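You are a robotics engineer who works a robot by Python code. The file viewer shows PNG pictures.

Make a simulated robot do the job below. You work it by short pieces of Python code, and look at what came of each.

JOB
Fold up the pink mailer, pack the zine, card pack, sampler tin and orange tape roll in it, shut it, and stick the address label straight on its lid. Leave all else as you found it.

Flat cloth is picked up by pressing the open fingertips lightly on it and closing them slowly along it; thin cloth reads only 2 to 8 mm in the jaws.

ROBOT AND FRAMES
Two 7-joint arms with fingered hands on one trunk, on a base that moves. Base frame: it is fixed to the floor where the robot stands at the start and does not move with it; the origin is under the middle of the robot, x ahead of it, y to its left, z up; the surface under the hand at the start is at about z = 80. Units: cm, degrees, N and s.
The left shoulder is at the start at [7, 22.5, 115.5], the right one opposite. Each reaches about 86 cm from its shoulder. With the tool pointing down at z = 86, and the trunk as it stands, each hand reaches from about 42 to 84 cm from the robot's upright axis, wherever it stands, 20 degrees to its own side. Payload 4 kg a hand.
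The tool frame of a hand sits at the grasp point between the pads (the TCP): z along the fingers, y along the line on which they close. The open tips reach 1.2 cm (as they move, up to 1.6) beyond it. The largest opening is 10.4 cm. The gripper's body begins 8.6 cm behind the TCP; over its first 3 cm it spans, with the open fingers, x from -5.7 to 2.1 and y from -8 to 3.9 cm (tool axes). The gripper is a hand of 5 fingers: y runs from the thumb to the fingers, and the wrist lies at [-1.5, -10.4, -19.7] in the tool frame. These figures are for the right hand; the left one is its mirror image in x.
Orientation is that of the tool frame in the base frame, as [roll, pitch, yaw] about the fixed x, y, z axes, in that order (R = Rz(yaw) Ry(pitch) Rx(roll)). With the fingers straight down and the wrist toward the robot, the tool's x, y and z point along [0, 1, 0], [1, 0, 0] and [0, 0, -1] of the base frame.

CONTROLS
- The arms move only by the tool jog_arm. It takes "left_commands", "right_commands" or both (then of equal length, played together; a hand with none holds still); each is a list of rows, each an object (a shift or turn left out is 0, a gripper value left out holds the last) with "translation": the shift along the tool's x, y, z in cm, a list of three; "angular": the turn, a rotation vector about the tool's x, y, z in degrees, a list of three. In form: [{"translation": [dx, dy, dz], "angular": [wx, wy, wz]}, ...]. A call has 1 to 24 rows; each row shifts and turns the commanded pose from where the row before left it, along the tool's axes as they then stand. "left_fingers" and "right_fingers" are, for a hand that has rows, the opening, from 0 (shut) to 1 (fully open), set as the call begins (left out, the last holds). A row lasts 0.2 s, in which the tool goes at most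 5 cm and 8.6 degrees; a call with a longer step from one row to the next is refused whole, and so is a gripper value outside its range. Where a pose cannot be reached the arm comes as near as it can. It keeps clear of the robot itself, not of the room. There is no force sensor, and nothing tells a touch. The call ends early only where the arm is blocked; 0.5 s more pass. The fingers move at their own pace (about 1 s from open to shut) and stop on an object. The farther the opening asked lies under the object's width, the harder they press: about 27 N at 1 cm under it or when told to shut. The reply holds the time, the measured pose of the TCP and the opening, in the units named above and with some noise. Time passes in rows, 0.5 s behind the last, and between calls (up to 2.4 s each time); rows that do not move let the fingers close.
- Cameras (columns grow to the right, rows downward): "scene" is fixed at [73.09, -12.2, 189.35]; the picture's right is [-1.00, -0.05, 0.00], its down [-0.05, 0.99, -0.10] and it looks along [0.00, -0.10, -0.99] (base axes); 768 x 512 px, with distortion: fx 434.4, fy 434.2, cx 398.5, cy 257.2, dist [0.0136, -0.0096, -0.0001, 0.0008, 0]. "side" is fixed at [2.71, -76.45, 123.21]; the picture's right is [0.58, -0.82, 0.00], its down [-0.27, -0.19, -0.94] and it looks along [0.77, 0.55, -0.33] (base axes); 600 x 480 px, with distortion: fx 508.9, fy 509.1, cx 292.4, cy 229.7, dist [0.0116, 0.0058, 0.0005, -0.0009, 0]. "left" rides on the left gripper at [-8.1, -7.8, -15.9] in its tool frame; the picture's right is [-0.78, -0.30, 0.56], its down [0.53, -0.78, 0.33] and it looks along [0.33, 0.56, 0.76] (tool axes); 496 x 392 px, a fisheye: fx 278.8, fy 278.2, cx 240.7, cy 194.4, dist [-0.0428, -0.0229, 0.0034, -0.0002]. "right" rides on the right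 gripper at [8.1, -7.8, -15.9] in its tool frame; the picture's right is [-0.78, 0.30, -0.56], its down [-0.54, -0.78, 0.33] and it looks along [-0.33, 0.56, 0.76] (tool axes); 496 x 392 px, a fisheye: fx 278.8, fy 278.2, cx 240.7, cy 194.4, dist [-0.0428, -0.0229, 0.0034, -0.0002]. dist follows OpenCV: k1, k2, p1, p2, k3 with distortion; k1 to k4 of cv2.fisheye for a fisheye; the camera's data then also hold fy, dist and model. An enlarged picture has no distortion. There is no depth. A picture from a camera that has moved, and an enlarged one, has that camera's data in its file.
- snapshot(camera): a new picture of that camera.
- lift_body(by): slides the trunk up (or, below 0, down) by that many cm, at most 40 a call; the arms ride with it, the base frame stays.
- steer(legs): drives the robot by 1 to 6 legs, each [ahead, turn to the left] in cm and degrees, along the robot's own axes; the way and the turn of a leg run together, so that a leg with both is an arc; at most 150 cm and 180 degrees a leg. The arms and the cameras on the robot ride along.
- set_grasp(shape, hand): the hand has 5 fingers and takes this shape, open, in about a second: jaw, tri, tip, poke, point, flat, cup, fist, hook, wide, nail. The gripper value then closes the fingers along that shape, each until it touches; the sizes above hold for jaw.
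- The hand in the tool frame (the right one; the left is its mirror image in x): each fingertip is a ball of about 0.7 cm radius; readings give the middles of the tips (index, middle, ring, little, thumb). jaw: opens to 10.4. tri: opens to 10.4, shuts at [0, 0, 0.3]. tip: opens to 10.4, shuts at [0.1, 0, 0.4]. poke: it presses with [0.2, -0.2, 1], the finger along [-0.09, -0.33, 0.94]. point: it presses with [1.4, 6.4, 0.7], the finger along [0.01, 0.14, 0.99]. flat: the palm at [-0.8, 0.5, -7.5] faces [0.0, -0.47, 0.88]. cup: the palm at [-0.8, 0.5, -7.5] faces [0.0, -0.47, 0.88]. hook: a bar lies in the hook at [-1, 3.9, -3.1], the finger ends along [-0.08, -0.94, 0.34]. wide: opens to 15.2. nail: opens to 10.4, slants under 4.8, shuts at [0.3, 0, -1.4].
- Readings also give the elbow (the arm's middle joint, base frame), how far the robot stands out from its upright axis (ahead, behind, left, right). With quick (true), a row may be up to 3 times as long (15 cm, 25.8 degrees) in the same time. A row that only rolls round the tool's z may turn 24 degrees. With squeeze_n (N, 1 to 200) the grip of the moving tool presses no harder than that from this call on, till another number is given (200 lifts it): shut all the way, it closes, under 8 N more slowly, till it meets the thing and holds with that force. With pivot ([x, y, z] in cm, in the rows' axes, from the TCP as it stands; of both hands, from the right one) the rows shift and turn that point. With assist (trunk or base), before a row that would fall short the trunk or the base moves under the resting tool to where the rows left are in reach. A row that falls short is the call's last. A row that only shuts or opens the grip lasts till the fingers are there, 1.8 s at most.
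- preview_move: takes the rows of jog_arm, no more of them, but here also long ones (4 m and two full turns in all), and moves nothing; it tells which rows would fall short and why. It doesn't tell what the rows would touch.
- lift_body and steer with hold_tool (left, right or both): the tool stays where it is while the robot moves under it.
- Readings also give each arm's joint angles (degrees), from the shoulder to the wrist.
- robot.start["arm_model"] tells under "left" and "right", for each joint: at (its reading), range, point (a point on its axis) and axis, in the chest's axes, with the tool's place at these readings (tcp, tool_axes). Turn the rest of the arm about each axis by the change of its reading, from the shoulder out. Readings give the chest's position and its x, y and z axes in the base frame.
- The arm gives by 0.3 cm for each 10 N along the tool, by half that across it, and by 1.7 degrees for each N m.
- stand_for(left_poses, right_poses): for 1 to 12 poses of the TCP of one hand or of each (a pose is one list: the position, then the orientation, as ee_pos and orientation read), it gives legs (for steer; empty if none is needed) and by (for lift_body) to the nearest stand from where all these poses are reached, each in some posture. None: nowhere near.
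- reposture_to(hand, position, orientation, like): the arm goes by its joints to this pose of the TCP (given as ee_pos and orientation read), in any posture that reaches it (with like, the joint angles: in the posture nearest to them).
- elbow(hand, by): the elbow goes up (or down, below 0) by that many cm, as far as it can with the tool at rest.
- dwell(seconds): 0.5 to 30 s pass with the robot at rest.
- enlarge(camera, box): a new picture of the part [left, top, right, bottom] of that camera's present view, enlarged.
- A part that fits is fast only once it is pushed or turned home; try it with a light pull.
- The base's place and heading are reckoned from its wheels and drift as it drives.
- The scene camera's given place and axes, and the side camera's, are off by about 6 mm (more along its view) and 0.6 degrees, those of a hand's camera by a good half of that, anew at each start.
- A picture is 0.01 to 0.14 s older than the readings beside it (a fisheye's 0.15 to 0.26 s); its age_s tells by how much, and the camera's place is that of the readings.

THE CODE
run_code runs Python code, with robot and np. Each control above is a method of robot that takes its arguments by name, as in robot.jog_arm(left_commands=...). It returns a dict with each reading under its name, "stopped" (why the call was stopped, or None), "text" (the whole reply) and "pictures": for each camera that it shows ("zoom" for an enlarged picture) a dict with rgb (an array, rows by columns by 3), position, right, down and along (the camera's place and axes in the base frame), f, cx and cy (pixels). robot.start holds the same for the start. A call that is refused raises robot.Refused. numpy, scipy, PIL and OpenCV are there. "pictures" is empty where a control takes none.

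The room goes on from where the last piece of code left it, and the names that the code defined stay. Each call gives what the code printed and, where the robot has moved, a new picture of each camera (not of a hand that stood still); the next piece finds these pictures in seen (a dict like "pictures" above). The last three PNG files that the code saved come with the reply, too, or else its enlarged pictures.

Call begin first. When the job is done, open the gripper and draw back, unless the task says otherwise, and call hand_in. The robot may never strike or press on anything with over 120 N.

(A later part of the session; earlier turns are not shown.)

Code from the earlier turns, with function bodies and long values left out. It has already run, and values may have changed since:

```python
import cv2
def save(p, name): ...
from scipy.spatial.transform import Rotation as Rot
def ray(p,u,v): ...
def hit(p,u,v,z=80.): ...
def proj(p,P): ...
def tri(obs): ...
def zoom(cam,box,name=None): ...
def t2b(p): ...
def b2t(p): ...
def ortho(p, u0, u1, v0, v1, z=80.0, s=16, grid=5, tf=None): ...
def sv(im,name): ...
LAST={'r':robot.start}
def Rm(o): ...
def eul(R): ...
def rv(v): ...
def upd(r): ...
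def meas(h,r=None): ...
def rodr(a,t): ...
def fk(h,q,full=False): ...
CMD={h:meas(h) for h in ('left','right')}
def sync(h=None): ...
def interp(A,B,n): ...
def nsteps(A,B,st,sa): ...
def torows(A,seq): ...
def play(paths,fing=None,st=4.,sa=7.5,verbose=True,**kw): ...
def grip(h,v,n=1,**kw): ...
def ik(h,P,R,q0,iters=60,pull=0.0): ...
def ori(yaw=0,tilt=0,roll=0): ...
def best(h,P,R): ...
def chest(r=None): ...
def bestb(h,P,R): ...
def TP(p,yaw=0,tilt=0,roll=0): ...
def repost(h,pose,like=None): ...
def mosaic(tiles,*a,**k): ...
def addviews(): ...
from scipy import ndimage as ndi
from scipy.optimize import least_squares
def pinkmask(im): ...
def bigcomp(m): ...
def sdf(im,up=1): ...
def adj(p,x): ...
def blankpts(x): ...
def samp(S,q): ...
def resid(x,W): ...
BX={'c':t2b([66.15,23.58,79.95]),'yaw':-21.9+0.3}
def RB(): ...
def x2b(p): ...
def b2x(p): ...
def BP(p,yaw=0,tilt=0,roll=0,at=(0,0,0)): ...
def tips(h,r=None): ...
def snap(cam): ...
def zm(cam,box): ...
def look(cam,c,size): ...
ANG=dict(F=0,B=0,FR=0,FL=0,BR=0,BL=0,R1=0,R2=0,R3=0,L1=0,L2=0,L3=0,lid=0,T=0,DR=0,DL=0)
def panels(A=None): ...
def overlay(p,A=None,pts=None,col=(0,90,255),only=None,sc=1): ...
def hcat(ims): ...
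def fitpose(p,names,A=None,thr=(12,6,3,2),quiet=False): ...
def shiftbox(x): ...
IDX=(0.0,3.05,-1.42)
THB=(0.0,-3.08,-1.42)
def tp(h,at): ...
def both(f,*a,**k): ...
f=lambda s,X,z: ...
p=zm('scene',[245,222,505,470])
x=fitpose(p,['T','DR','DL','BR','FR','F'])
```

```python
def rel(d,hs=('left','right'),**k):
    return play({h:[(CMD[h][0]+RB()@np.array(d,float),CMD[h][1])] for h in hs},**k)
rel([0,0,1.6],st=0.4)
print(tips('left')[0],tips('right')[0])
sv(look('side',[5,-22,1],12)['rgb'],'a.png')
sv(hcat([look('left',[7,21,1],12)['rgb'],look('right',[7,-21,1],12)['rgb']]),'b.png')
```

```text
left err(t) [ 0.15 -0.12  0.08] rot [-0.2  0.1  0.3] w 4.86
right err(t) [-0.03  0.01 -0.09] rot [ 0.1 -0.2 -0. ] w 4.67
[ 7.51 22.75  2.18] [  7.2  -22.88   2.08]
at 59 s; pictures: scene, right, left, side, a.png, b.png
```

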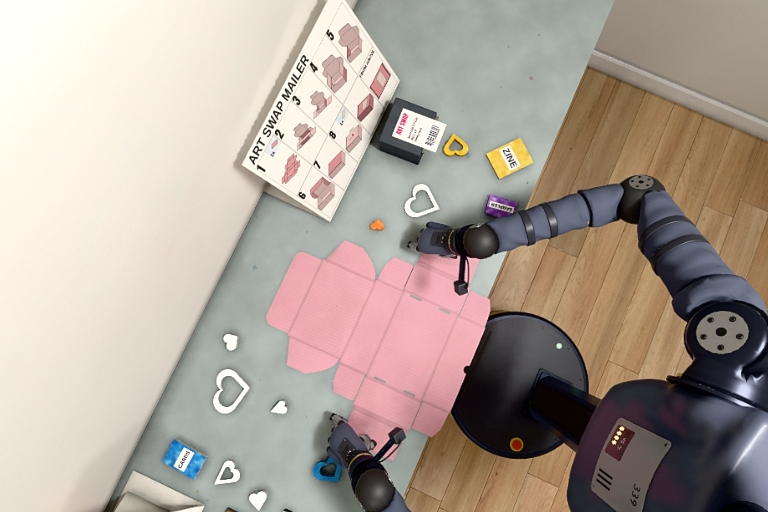

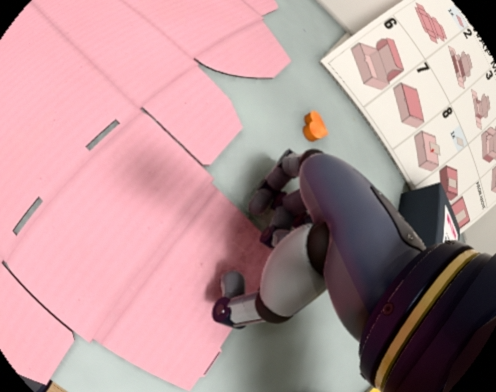

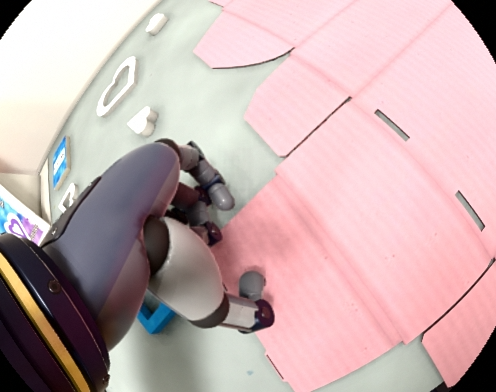

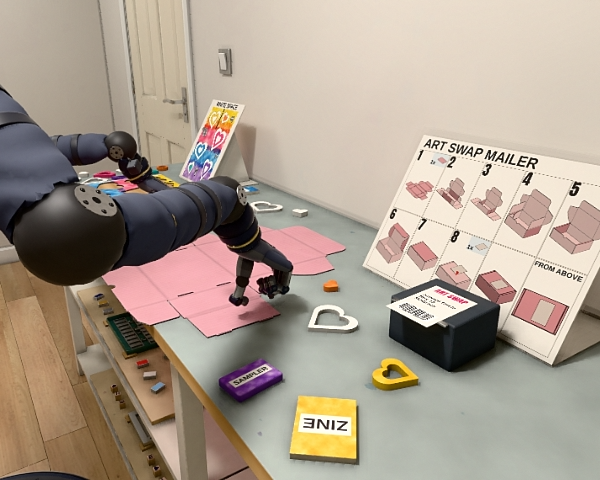

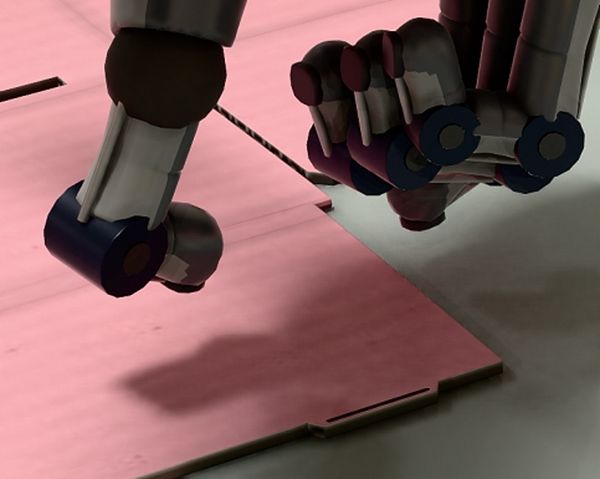

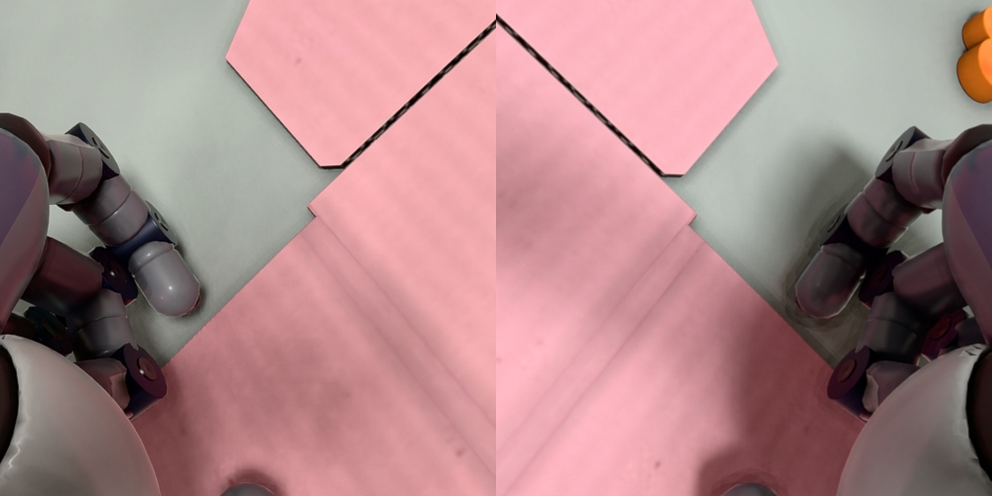

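```python
rel([0,0,6],verbose=False)
upd(robot.set_grasp(shape='tip',hand='left'))
play({'left':[BP([1.5,5,8],-90)],'right':[BP([-17.5,-7,7],0,30,at=THB)]},fing={'left':0.7})
play({'left':[BP([1.5,5,2],-90),BP([1.5,5,1.0],-90)],'right':[BP([-17.5,-7,-1.2],0,30,at=THB),BP([-13.6,-7,-1.2],0,30,at=THB)]},st=2)
print(tips('right'),LAST['r']['right_joint angles'])
def fpose(th,Y=-7,rho=6.1,off=0.9):
    t=np.radians(th);P=np.array([-7.3-rho*np.cos(t)-off*np.sin(t),Y,0.15+rho*np.sin(t)-off*np.cos(t)])
    return BP(P,0,np.interp(th,[0,90,130],[30,15,0]),at=THB)
play({'right':[fpose(t) for t in range(0,46,5)]})
sv(overlay(snap('left'),dict(F=45),only=['F','FR','FL','base'],sc=2),'a.png')
```

```text
left err(t) [-0.16 -0.06  0.07] rot [-0.2 -0.2  0.3] w 7.47
right err(t) [-0.1   0.03  0.08] rot [ 0.3 -0.  -0.2] w 4.67
left err(t) [-0.05 -0.08  0.47] rot [-0.1 -0.3  0.4] w 7.11
right err(t) [-0.2  -0.07 -0.08] rot [ 0.3 -0.  -0.1] w 4.67
[[ -8.47  -7.01   1.84]
 [-13.16  -7.9    2.91]
 [-13.78  -9.53   3.52]
 [-14.23 -10.65   3.99]
 [-13.8   -6.92  -1.3 ]] [-3.2, 29.9, -68.9, 109.7, -61.4, -66.7, 90.8]
right err(t) [-0.24 -0.18 -0.26] rot [-0.1 -0.4 -0.1] w 4.66
at 69 s; pictures: scene, right, left, side, a.png
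```

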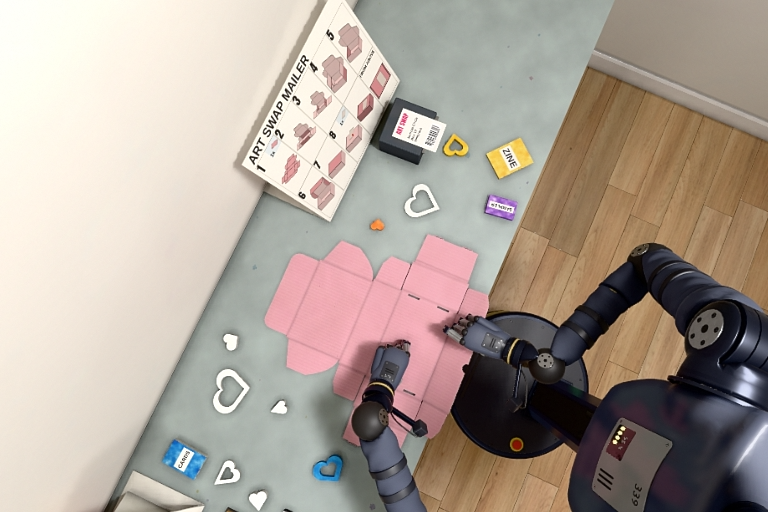

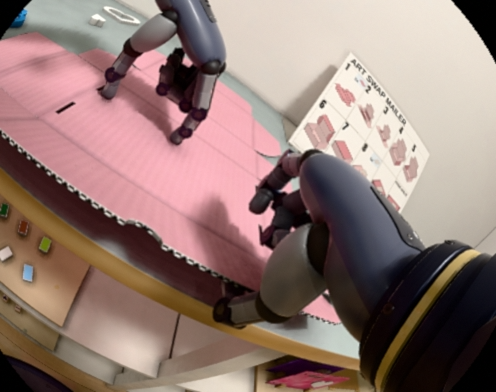

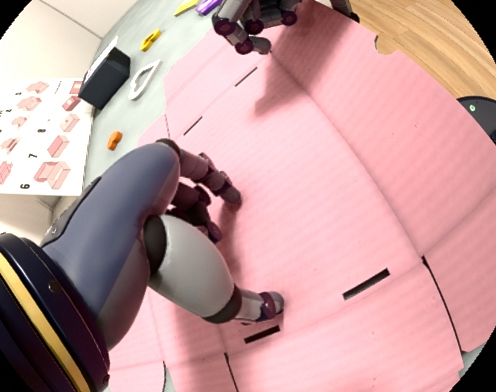

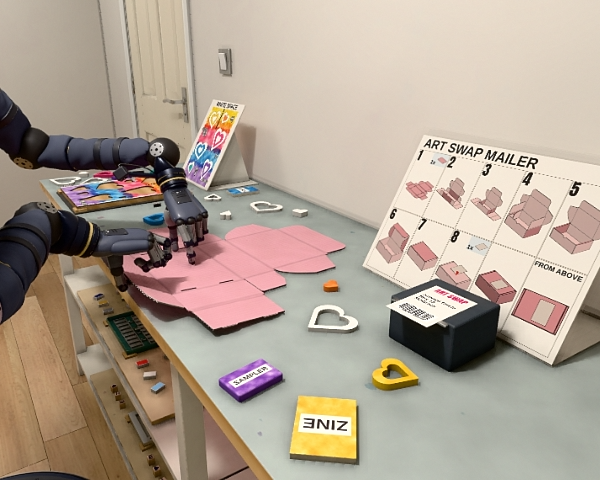

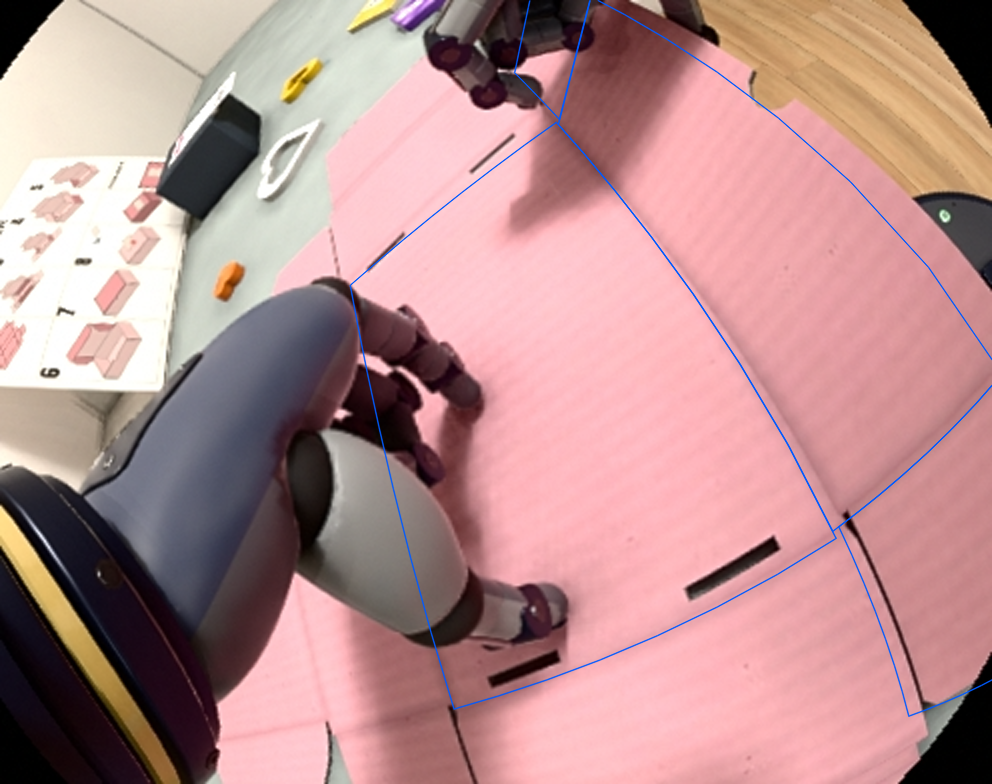

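```python
r=upd(robot.dwell(seconds=1))
for h in ('left','right'):
    p,R=meas(h);print(h,b2x(p),b2x(CMD[h][0]),np.degrees(Rot.from_matrix(R@CMD[h][1].T).as_rotvec())@RB(),r[h+'_fingertips'],r[h+'_width'])
print(tips('left'))
sv(overlay(look('side',[-2,-5,2],36),dict(F=45),pts=tips('left')[[0,4]]),'a.png')
sv(overlay(look('scene',[5,0,1],80),dict(F=45),pts=tips('left')[[0,4]]),'b.png')
```

```text
left [1.74 4.73 1.92] [1.5 5.  1. ] [-0.3 -0.3  0.3] [[0.03, 4.38, 0.42], [0.88, -0.42, -4.7], [2.51, -0.68, -5.5], [3.72, -0.83, -6.2], [0.01, -4.47, 0.33]] 7.29
right [-9.06 -7.18  3.45] [-8.86 -7.    3.69] [-0.  -0.4 -0.1] [[0.08, 3.09, -1.46], [-0.82, -0.43, -4.73], [-2.45, -0.66, -5.57], [-3.56, -0.81, -6.21], [0.06, -3.06, -1.33]] 4.65
[[1.79 0.35 1.52]
 [2.59 5.18 6.62]
 [4.21 5.46 7.43]
 [5.42 5.62 8.13]
 [1.73 9.2  1.57]]
at 70 s; pictures: scene, side, a.png, b.png
```

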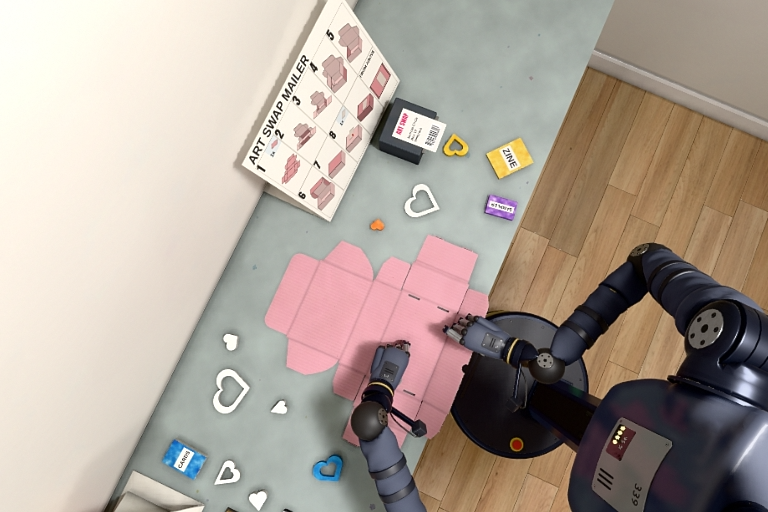

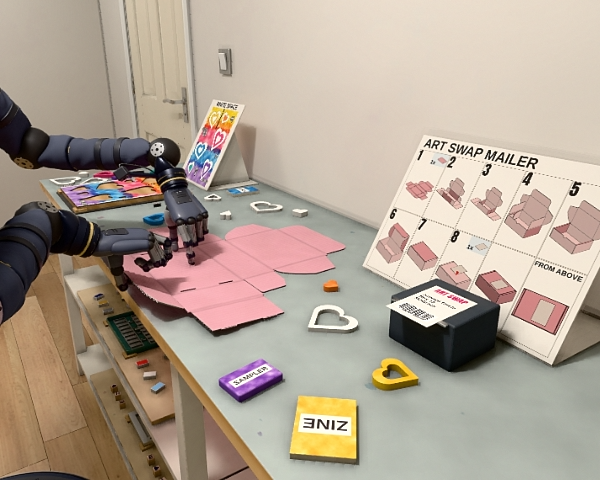

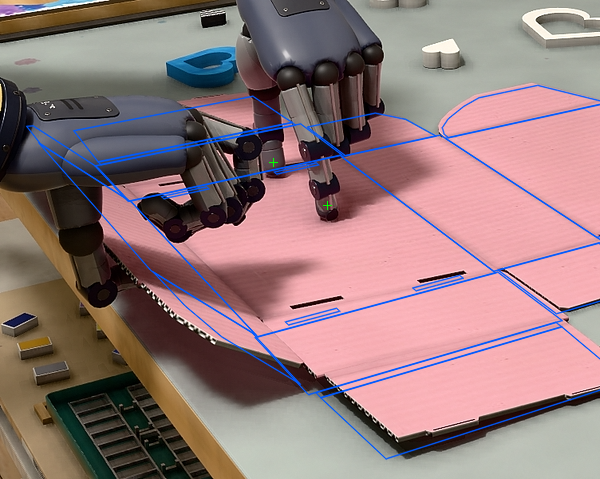

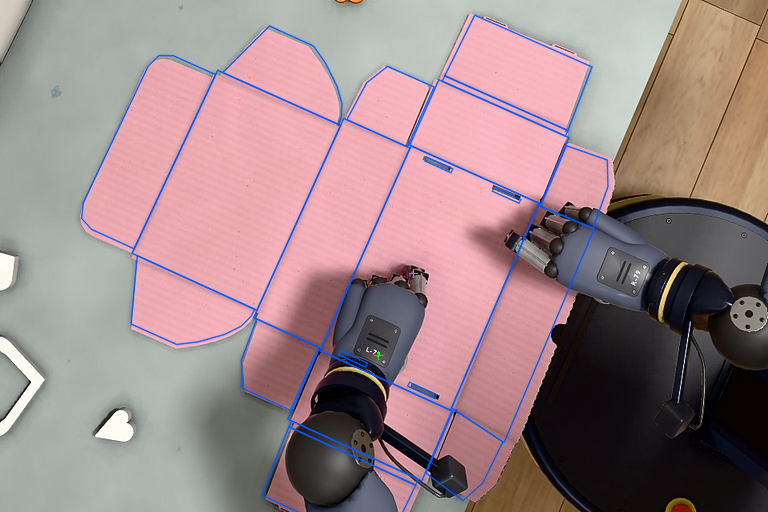

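```python
def dev(h):
    p,R=meas(h);return (p-CMD[h][0])@RB()
for seg in ((50,55,60),(65,70,75),(80,85,90)):
    play({'right':[fpose(t) for t in seg]},verbose=False)
    print(seg[-1],dev('left'),dev('right'),LAST['r']['right_width'])
sv(overlay(look('side',[-2,-5,2],36),dict(F=90),only=['F','FR','FL','base']),'a.png')
sv(overlay(look('scene',[5,0,1],80),dict(F=90)),'b.png')
```

```text
60 [ 0.28 -0.23  0.85] [-0.22  0.03 -0.15] 4.67
75 [ 0.23 -0.25  0.74] [-0.22 -0.06 -0.1 ] 4.65
90 [ 0.11 -0.11  0.49] [ 0.02 -0.04 -0.11] 4.67
at 73 s; pictures: scene, right, left, side, a.png, b.png
```

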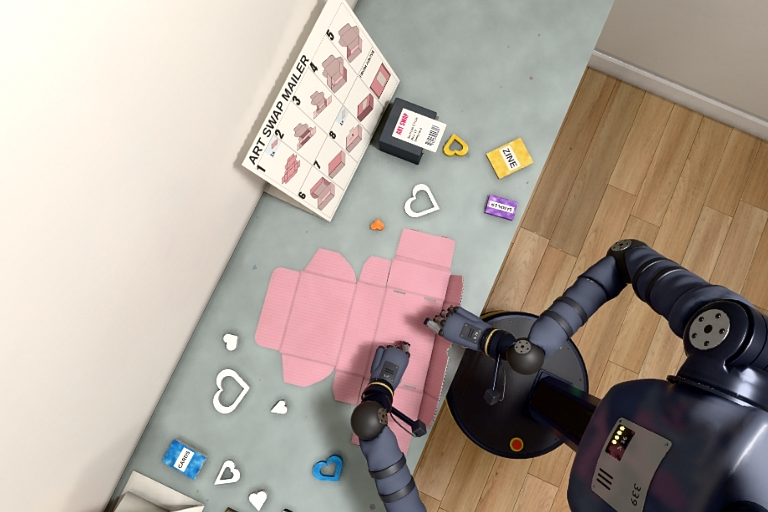

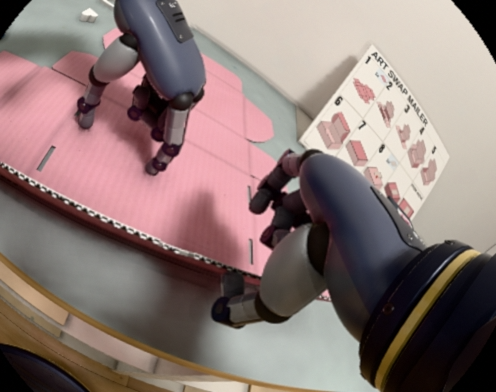

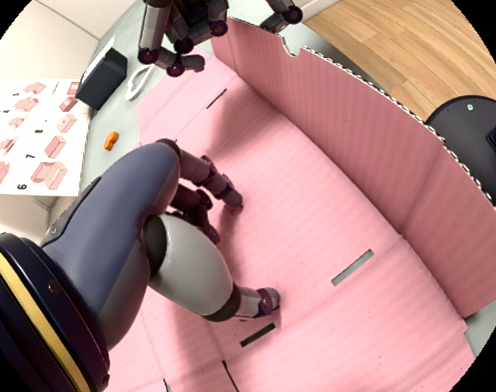

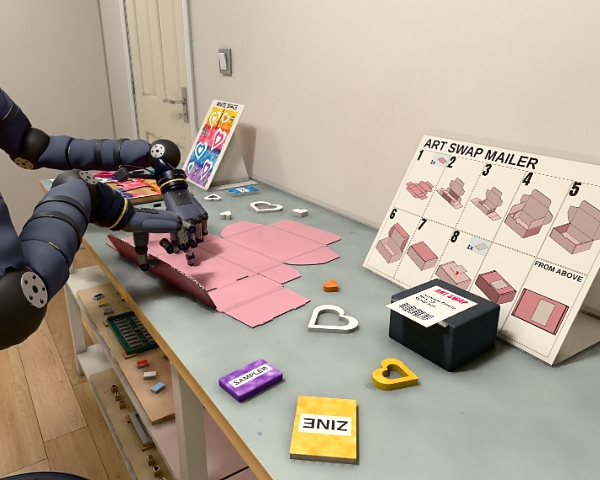

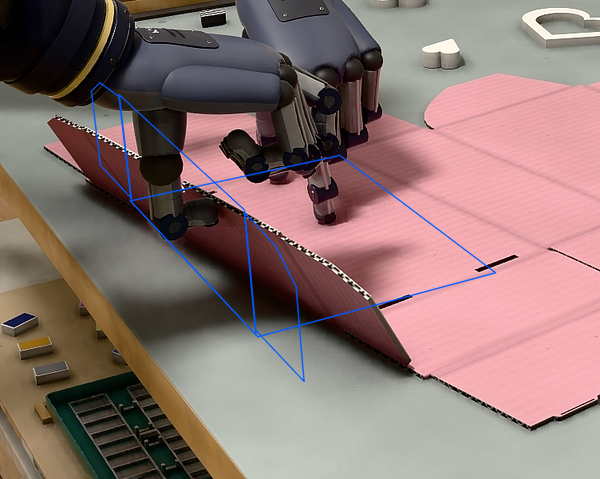

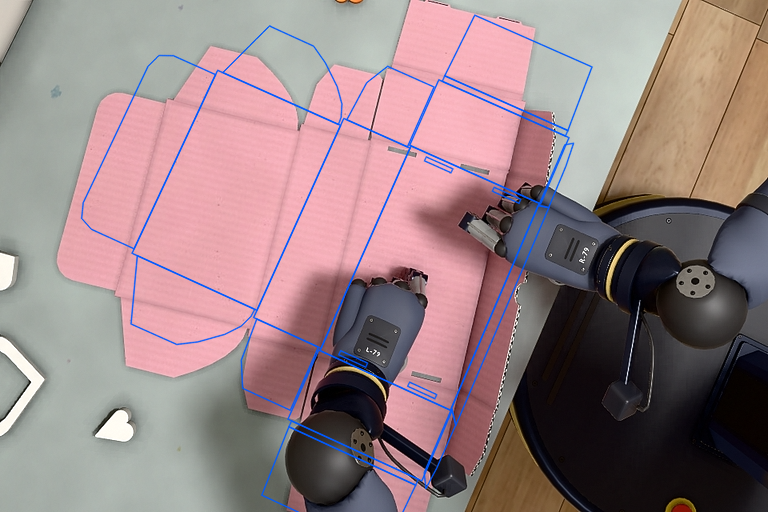

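```python
p=look('scene',[5,0,1],80)
sl=[hit(p,*q,z=80.2) for q in ((401,151),(475,169),(426,377))]
print(b2x(sl))
def rigid(model,obs):
    model=np.array(model,float)[:,:2];obs=np.array(obs,float)[:,:2]
    a=model-model.mean(0);b=obs-obs.mean(0)
    th=np.arctan2((a[:,0]*b[:,1]-a[:,1]*b[:,0]).sum(),(a*b).sum())
    Rz=rv([0,0,np.degrees(th)])[:2,:2];t=obs.mean(0)-Rz@model.mean(0)
    print('rigid res',np.linalg.norm(model@Rz.T+t-obs,axis=1).round(2));return np.array([t[0],t[1],np.degrees(th)])
shiftbox(rigid([(3.86,-10.82),(-3.86,-10.82),(-3.86,10.82)],b2x(sl)))
shiftbox(fitpose(p,['T','DR','DL','BR','R3'],thr=(5,3,2)));print(b2t(BX['c']),BX['yaw'])
def fitang(ps,key,names,A,rng,edges=None):
    """scan one fold angle for the best match of the named panels' outlines to picture edges"""
    G=[]
    for p in ps:
        g=cv2.GaussianBlur(p['rgb'].astype(np.float32),(0,0),1.2)
        G.append(np.sqrt((cv2.Sobel(g,cv2.CV_32F,1,0)**2+cv2.Sobel(g,cv2.CV_32F,0,1)**2).sum(2))**0.5)
    sc=[]
    for a in rng:
        pn=panels({**A,key:a});Q=np.concatenate([np.linspace(pn[n][i],pn[n][(i+1)%len(pn[n])],15) for n in names for i in range(len(pn[n]))])
        s=0
        for p,g in zip(ps,G):
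            q=proj(p,x2b(Q));s+=ndi.map_coordinates(g,[q[:,1],q[:,0]],order=1).mean()
        sc.append(s)
    return float(rng[int(np.argmax(sc))])
ps=[look('side',[-2,-3,2],40),look('scene',[0,0,1],60),snap('left')]
a=fitang(ps,'F',['F','FR','FL'],{},np.arange(0,130,1.));print('held',a,tips('right')[4],tips('left')[[0,4]])
sv(hcat([overlay(q,dict(F=a),only=['F','FR','FL','base']) for q in ps]),'a.png')
rel([-3,0,-1.5],hs=('right',),st=1)
ps=[look('side',[-2,-3,2],40),look('scene',[0,0,1],60),snap('left')]
a=fitang(ps,'F',['F','FR','FL'],{},np.arange(0,130,1.));print('free',a,tips('right')[4])
sv(hcat([overlay(q,dict(F=a),only=['F','FR','FL','base']) for q in ps]),'b.png')
```

```text
[[  7.97 -10.51   0.25]
 [  0.17 -11.94   0.25]
 [ -3.73   9.45   0.25]]
rigid res [0.12 0.1  0.07]
fit [ 0.04  0.01 -0.1 ] 264 459 0.49
[66.2  22.97 79.95] -10.951790180636852
held 95.0 [-11.31  -4.41   6.18] [[-0.17  1.37  1.11]
 [ 1.32  9.41  1.19]]
right err(t) [0.01 0.04 0.  ] rot [-0.  -0.3 -0. ] w 4.67
free 38.0 [-14.29  -4.34   4.79]
at 75 s; pictures: scene, right, side, a.png, b.png
```

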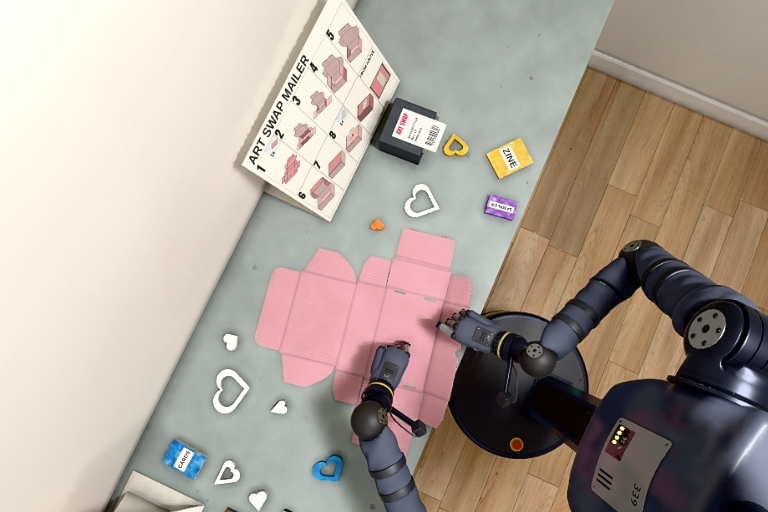

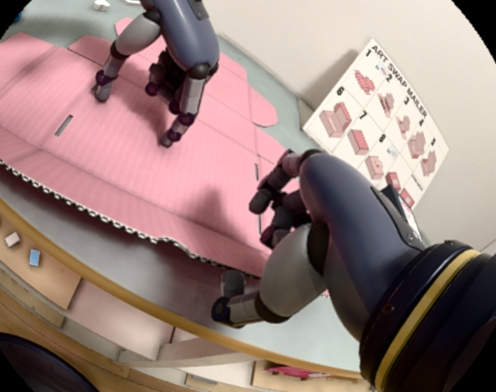

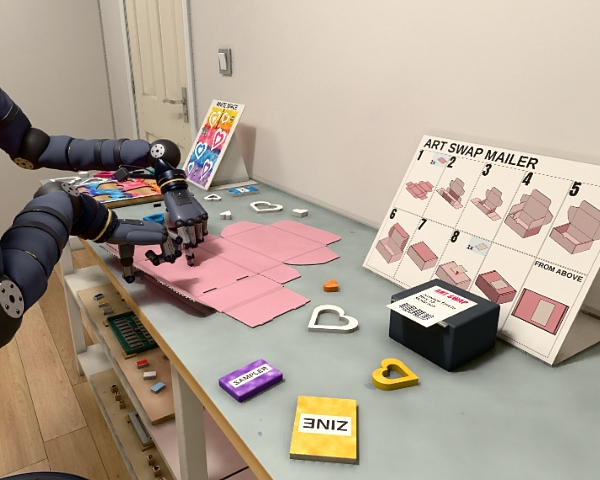

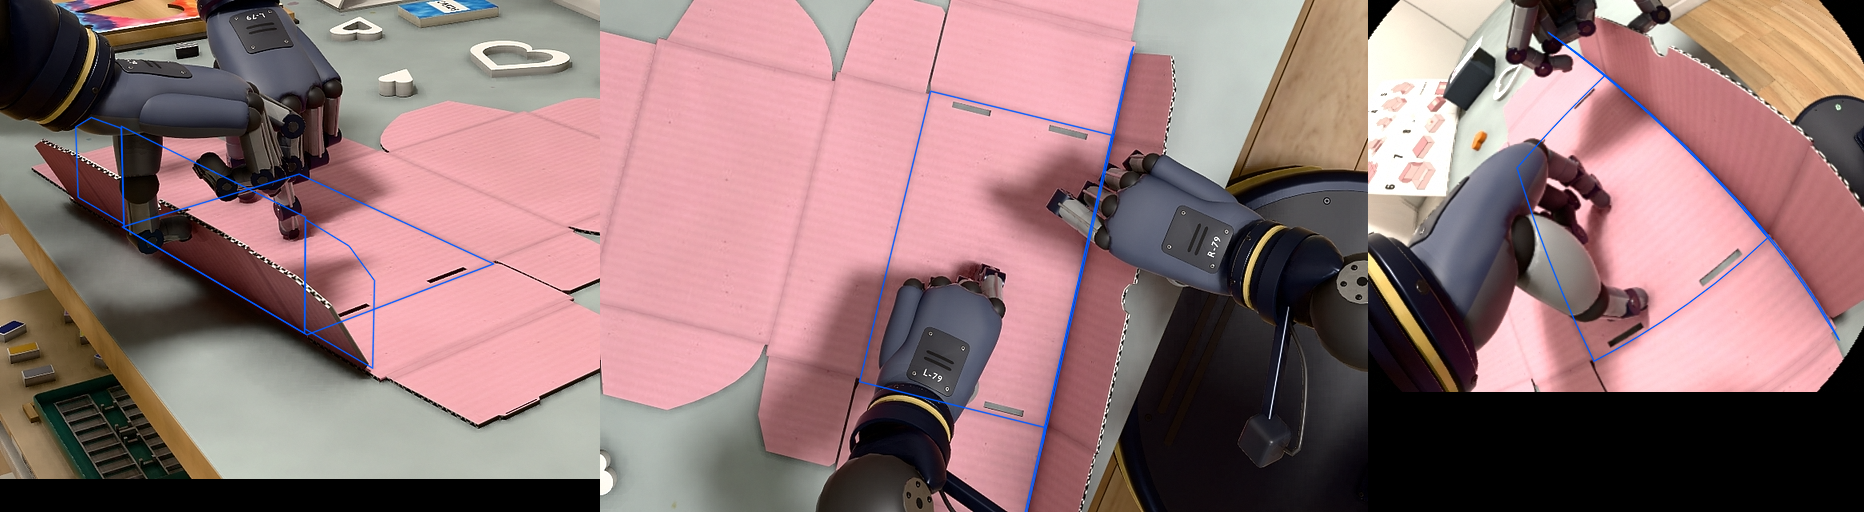

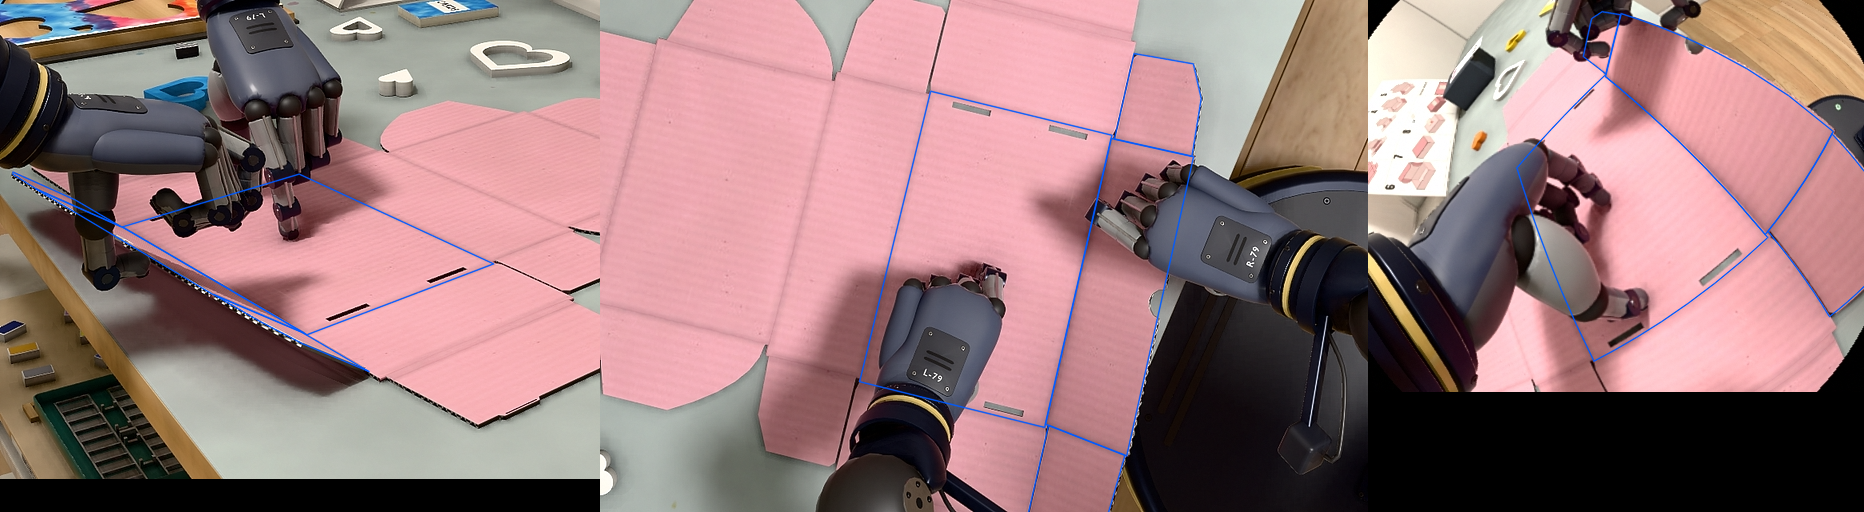

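```python
ANG['F']=37
def about(pose,pt,axis,ang):
    Rr=rv(RB()@np.array(axis,float)*ang);c=x2b(pt);return (c+Rr@(pose[0]-c),Rr@pose[1])
def prev(paths):
    a={}
    for h,ps in paths.items(): a[h+'_commands']=torows(CMD[h],ps)
    r=robot.preview_move(**a);print(r['text'])
def track(h,ps,dz=0,q=None):
    c,C=chest();c=c+[0,0,dz];q=np.array(LAST['r'][h+'_joint angles']) if q is None else q;out=[];cur=CMD[h]
    for P in ps:
        for S in interp(cur,P,nsteps(cur,P,6,15)): q,e,m,pts=ik(h,C.T@(S[0]-c),C.T@S[1],q,iters=30,pull=6)
        cur=P;out.append('%d%s'%(m,'' if e<0.3 else '!%.0f'%e))
    print(h,dz,' '.join(out),q.round(0));return q
L0=BP([22.5,15.3,-0.75],-60,30,at=THB)
lp=[about(L0,[7.3,0,0.15],[0,-1,0],t) for t in (10,30,50,70,90)]
for dz in (0,-7,-12):
    track('left',[BP([10,22,12],-60,30,at=THB)]+lp,dz)
    track('right',[BP([-13,0,10],70),BP([-13,0,2],90),BP([0,0,1],90)],dz)
print(b2t(chest()[0]))
```

```text
left 0 46 37 34 27 12 2!2 [   6.  -21.   38.   91.   94.  -91. -170.]
right 0 21 38 43 [ 46.  20. -70.  75.  83. -62. -63.]
left -7 38 44 42 35 24 2 [  -1.  -12.   22.  100.  106.  -74. -170.]
right -7 15 29 46 [ 53.  24. -70.  84.  85. -65. -54.]
left -12 34 49 49 43 29 8 [  -2.   -6.   15.  108.  108.  -64. -163.]
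right -12 12 24 47 [ 58.  26. -71.  89.  88. -67. -49.]
[ 18.73  23.94 127.53]
at 75 s; pictures: none, as the robot has not moved
```

```python
rel([0,0,10],hs=('left',),verbose=False)
play({'right':[(CMD['right'][0]+RB()@[-2,0,0],CMD['right'][1]),(CMD['right'][0]+RB()@[-2,0,14],CMD['right'][1])]},verbose=False)
upd(robot.set_grasp(shape='nail',hand='left'))
play({'left':[BP([12,24,22],-60,30,at=THB)]},fing={'left':0.45},verbose=False)
upd(robot.set_grasp(shape='tip',hand='right'))
upd(robot.lift_body(by=-7));sync()
play({'right':[BP([-12.2,0,10],90)]},fing={'right':1.0})
print(LAST['r']['right_fingertips'],LAST['r']['right_joint angles'])
def fpress(th,rho=6.3):
    t=np.radians(th);return BP([-7.3-rho*np.cos(t)+0.9*np.sin(t),0,0.15+rho*np.sin(t)+0.9*np.cos(t)],90,at=(0,0,0.25))
play({'right':[fpress(t) for t in (45,40,35,30,25,20,15)]},st=2)
sv(overlay(look('side',[8,-3,2],60),dict(F=15)),'a.png')
```

```text
right err(t) [ 0.3  -4.92 -0.26] rot [  8.1 -14.9 -96.5] w 9.89
[[0.05, 5.84, 0.19], [-0.82, -0.43, -4.73], [-2.45, -0.66, -5.57], [-3.56, -0.81, -6.21], [-0.02, -5.98, 0.17]] [10.2, 27.2, -58.9, 143.8, -21.3, -96.2, 52.6]
right err(t) [ 3.12 -3.56 -0.14] rot [  8.  -14.9 -96.5] w 9.89
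at 86 s; pictures: scene, right, left, side, a.png
```

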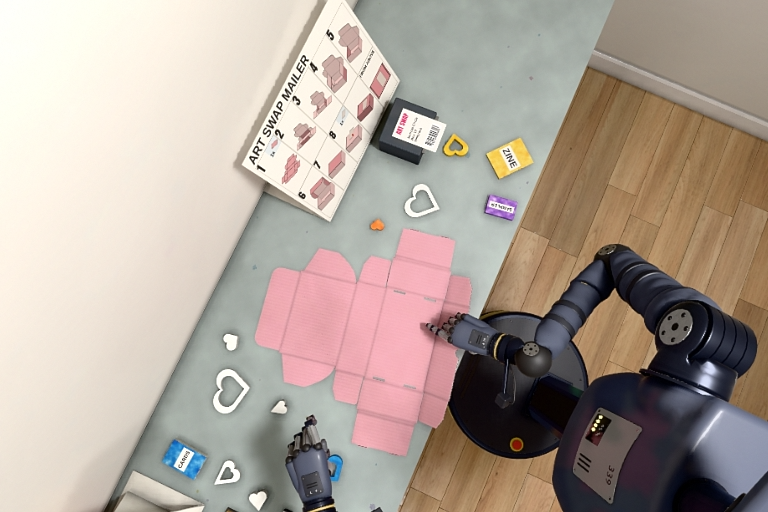

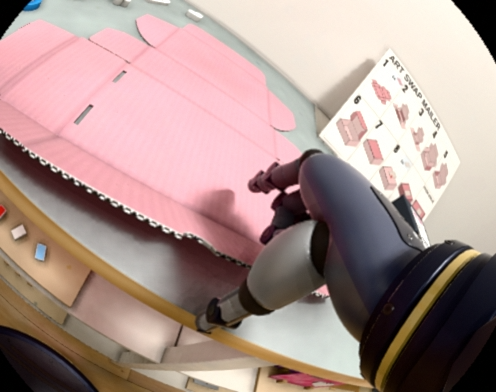

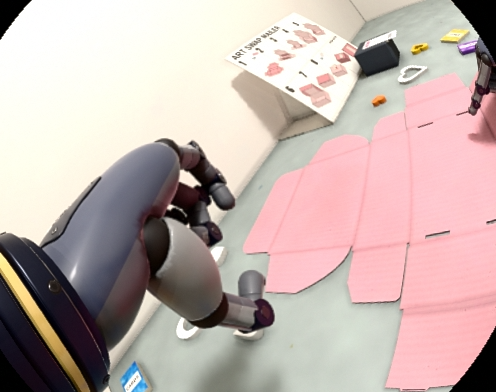

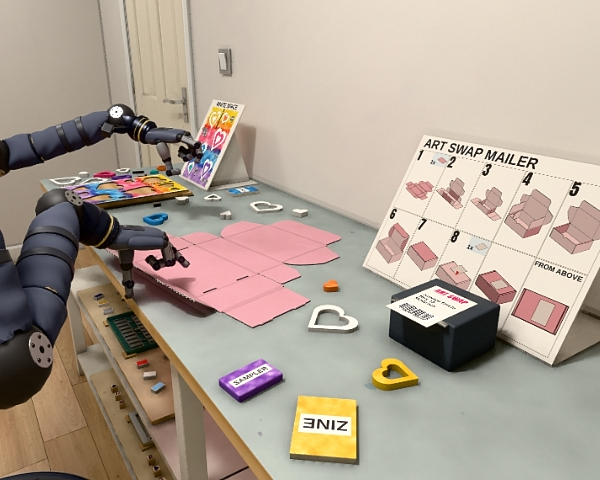

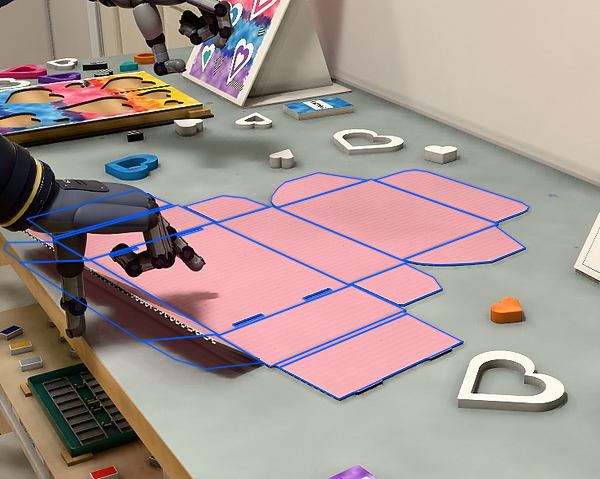

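```python
print(LAST['r']['text'][:300]);sync('right')
def play(paths,fing=None,st=4.,sa=7.5,verbose=True,check=True,tol=2.0,**kw):
    hs=list(paths);n=len(paths[hs[0]]);seq={h:[] for h in hs};cur={h:CMD[h] for h in hs}
    for i in range(n):
        k=max(nsteps(cur[h],paths[h][i],st,sa) for h in hs)
        for h in hs: seq[h]+=interp(cur[h],paths[h][i],k);cur[h]=paths[h][i]
    N=len(seq[hs[0]]);r=None
    for i in range(0,N,24):
        a={h+'_commands':torows(CMD[h],seq[h][i:i+24]) for h in hs}
        if check:
            t=robot.preview_move(**a)['text'];LAST['prev']=t
            if 'short' in t.lower() and not t.lower().startswith(PREVOK): print(t);raise RuntimeError('preview')
        a.update(kw)
        for h in hs:
            if fing and h in fing and i==0: a[h+'_fingers']=float(fing[h])
        r=upd(robot.jog_arm(**a))
        head=r['text'].split('time:')[0].strip()
        if head: print('NOTE:',head)
        bad=bool(r.get('stopped'))
        for h in hs:
            T=seq[h][i:i+24][-1];p,R=meas(h)
            if np.linalg.norm(p-T[0])>tol or np.degrees(Rot.from_matrix(R@T[1].T).magnitude())>6: bad=True;print('off',h,(p-T[0])@RB())
        if bad:
            for h in hs: sync(h)
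            raise RuntimeError('stopped')
        for h in hs: CMD[h]=seq[h][i:i+24][-1]
    if verbose:
        for h in hs:
            p,R=meas(h); print(h,'dev',dev(h),'rot',(np.degrees(Rot.from_matrix(R@CMD[h][1].T).as_rotvec())@RB()).round(1),'w',r[h+'_width'],'q',np.round(r[h+'_joint angles']).astype(int).tolist())
    return r
PREVOK='zzzz'
prev({'right':[(CMD['right'][0]+[0,0,8],CMD['right'][1])]})
prev({'right':[BP([-12.2,0,10],90)]})
```

```text
time: 85.8
left_ee_pos: [87.61, 14.58, 95.22]
left_orientation: [150.0, 0.3, 19.2]
left_width: 4.61
left_shape: nail
left_fingertips: [[-0.19, 3.07, -1.4], [0.89, -0.38, -4.78], [2.48, -0.67, -5.64], [3.59, -0.87, -6.1], [-0.1, -3.12, -1.46]]
left_joint angles: [17.4, 46.2, -11.0, 102.4, 87.6, -50.0
every row is in reach
right fingertips at the last pose, as now bent (base frame): [[64.0, -7.1, 92.1], [56.8, -5.6, 95.3], [55.8, -7.1, 96.0], [55.2, -8.0, 96.7], [53.1, -3.6, 89.1]]
every row is in reach
right fingertips at the last pose, as now bent (base frame): [[59.1, 4.6, 89.9], [58.7, -1.7, 94.8], [60.3, -2.3, 95.6], [61.4, -2.6, 96.3], [56.8, -7.0, 89.9]]
at 86 s; pictures: scene, side
```

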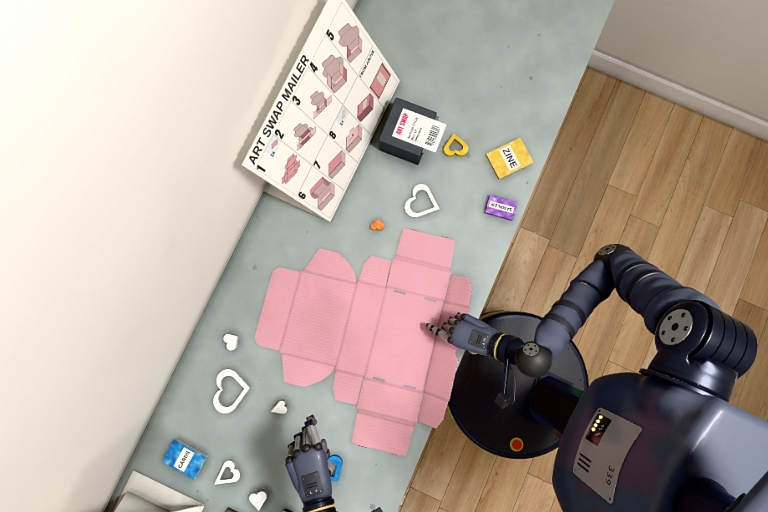

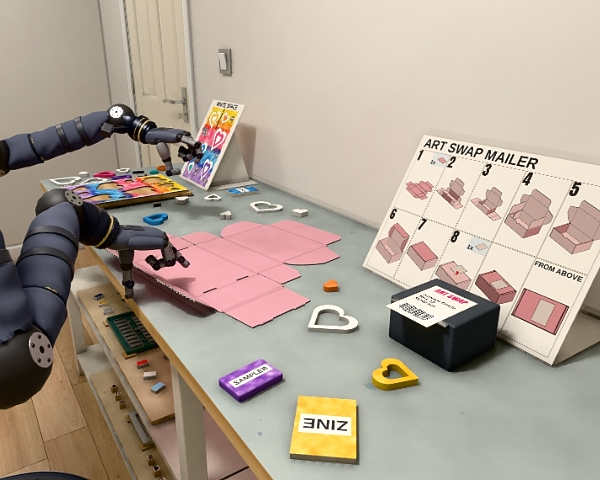

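```python
def play(paths,fing=None,st=4.,sa=7.5,verbose=True,check=True,tol=2.0,**kw):
    hs=list(paths);n=len(paths[hs[0]]);seq={h:[] for h in hs};cur={h:CMD[h] for h in hs}
    for i in range(n):
        k=max(nsteps(cur[h],paths[h][i],st,sa) for h in hs)
        for h in hs: seq[h]+=interp(cur[h],paths[h][i],k);cur[h]=paths[h][i]
    N=len(seq[hs[0]]);r=None
    for i in range(0,N,24):
        a={h+'_commands':torows(CMD[h],seq[h][i:i+24]) for h in hs}
        if check:
            t=robot.preview_move(**a)['text']
            if not t.startswith('every row is in reach'): print(t);raise RuntimeError('preview')
        a.update(kw)
        for h in hs:
            if fing and h in fing and i==0: a[h+'_fingers']=float(fing[h])
        r=upd(robot.jog_arm(**a))
        head=r['text'].split('time:')[0].strip()
        if head: print('NOTE:',head)
        bad=bool(r.get('stopped'))
        for h in hs:
            T=seq[h][i:i+24][-1];p,R=meas(h)
            if np.linalg.norm(p-T[0])>tol or np.degrees(Rot.from_matrix(R@T[1].T).magnitude())>6: bad=True;print('off',h,(p-T[0])@RB())
        if bad:
            for h in hs: sync(h)
            raise RuntimeError('stopped')
        for h in hs: CMD[h]=seq[h][i:i+24][-1]
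    if verbose:
        for h in hs:
            p,R=meas(h); print(h,'dev',dev(h),'rot',(np.degrees(Rot.from_matrix(R@CMD[h][1].T).as_rotvec())@RB()).round(1),'w',r[h+'_width'],'q',np.round(r[h+'_joint angles']).astype(int).tolist())
    return r
play({'right':[(CMD['right'][0]+RB()@[3,0,9],CMD['right'][1]),BP([-9,-2,12],80)]})
play({'right':[BP([-12,0,9],90)]})
play({'right':[fpress(t) for t in (45,40,35,30,25,20,15)]},st=2)
sv(overlay(look('side',[8,-3,2],60),dict(F=15)),'a.png')
```

```text
right dev [ 0.01 -0.14  0.08] rot [0.3 0.5 0.2] w 9.89 q [44, 35, -52, 118, 77, -78, -26]
right dev [-0.13  0.14  0.18] rot [0.3 0.  0.1] w 9.89 q [42, 33, -56, 119, 76, -78, -33]
right dev [-0.01 -0.01  0.1 ] rot [ 0.3  0.1 -0. ] w 9.89 q [35, 34, -60, 116, 71, -72, -39]
at 92 s; pictures: scene, right, side, a.png
```

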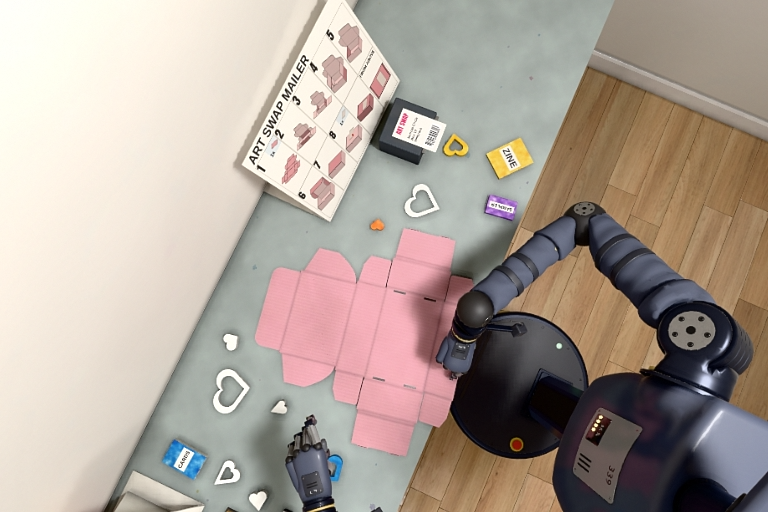

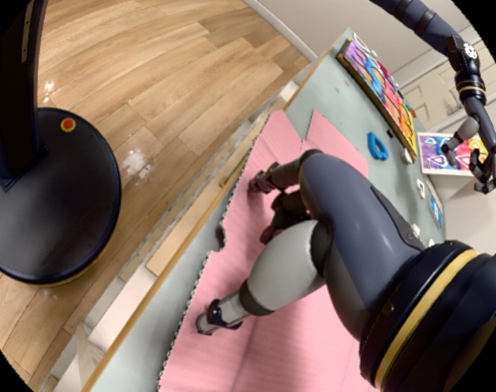

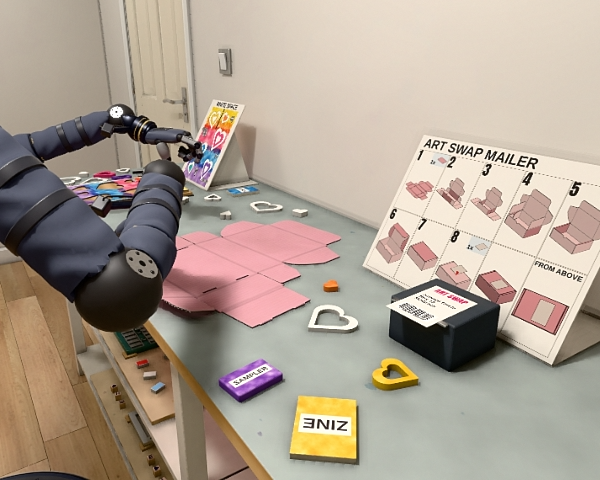

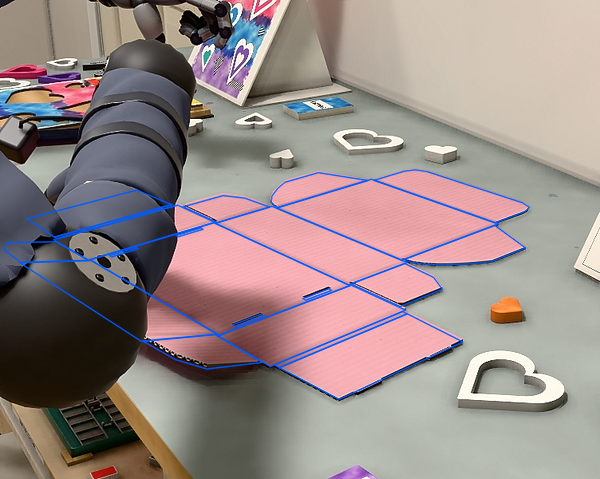

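```python
sv(overlay(look('side',[12,-12,1],30),dict(F=15),only=['base']),'b.png')
play({'right':[fpress(t) for t in (10,6,3)]},st=2)
sv(overlay(look('side',[12,-12,1],30),dict(F=3),only=['base']),'a.png')
```

```text
right dev [-0.02 -0.06  0.19] rot [0.2 0.1 0.1] w 9.67 q [34, 35, -60, 116, 70, -70, -40]
at 93 s; pictures: scene, right, side, b.png, a.png
```

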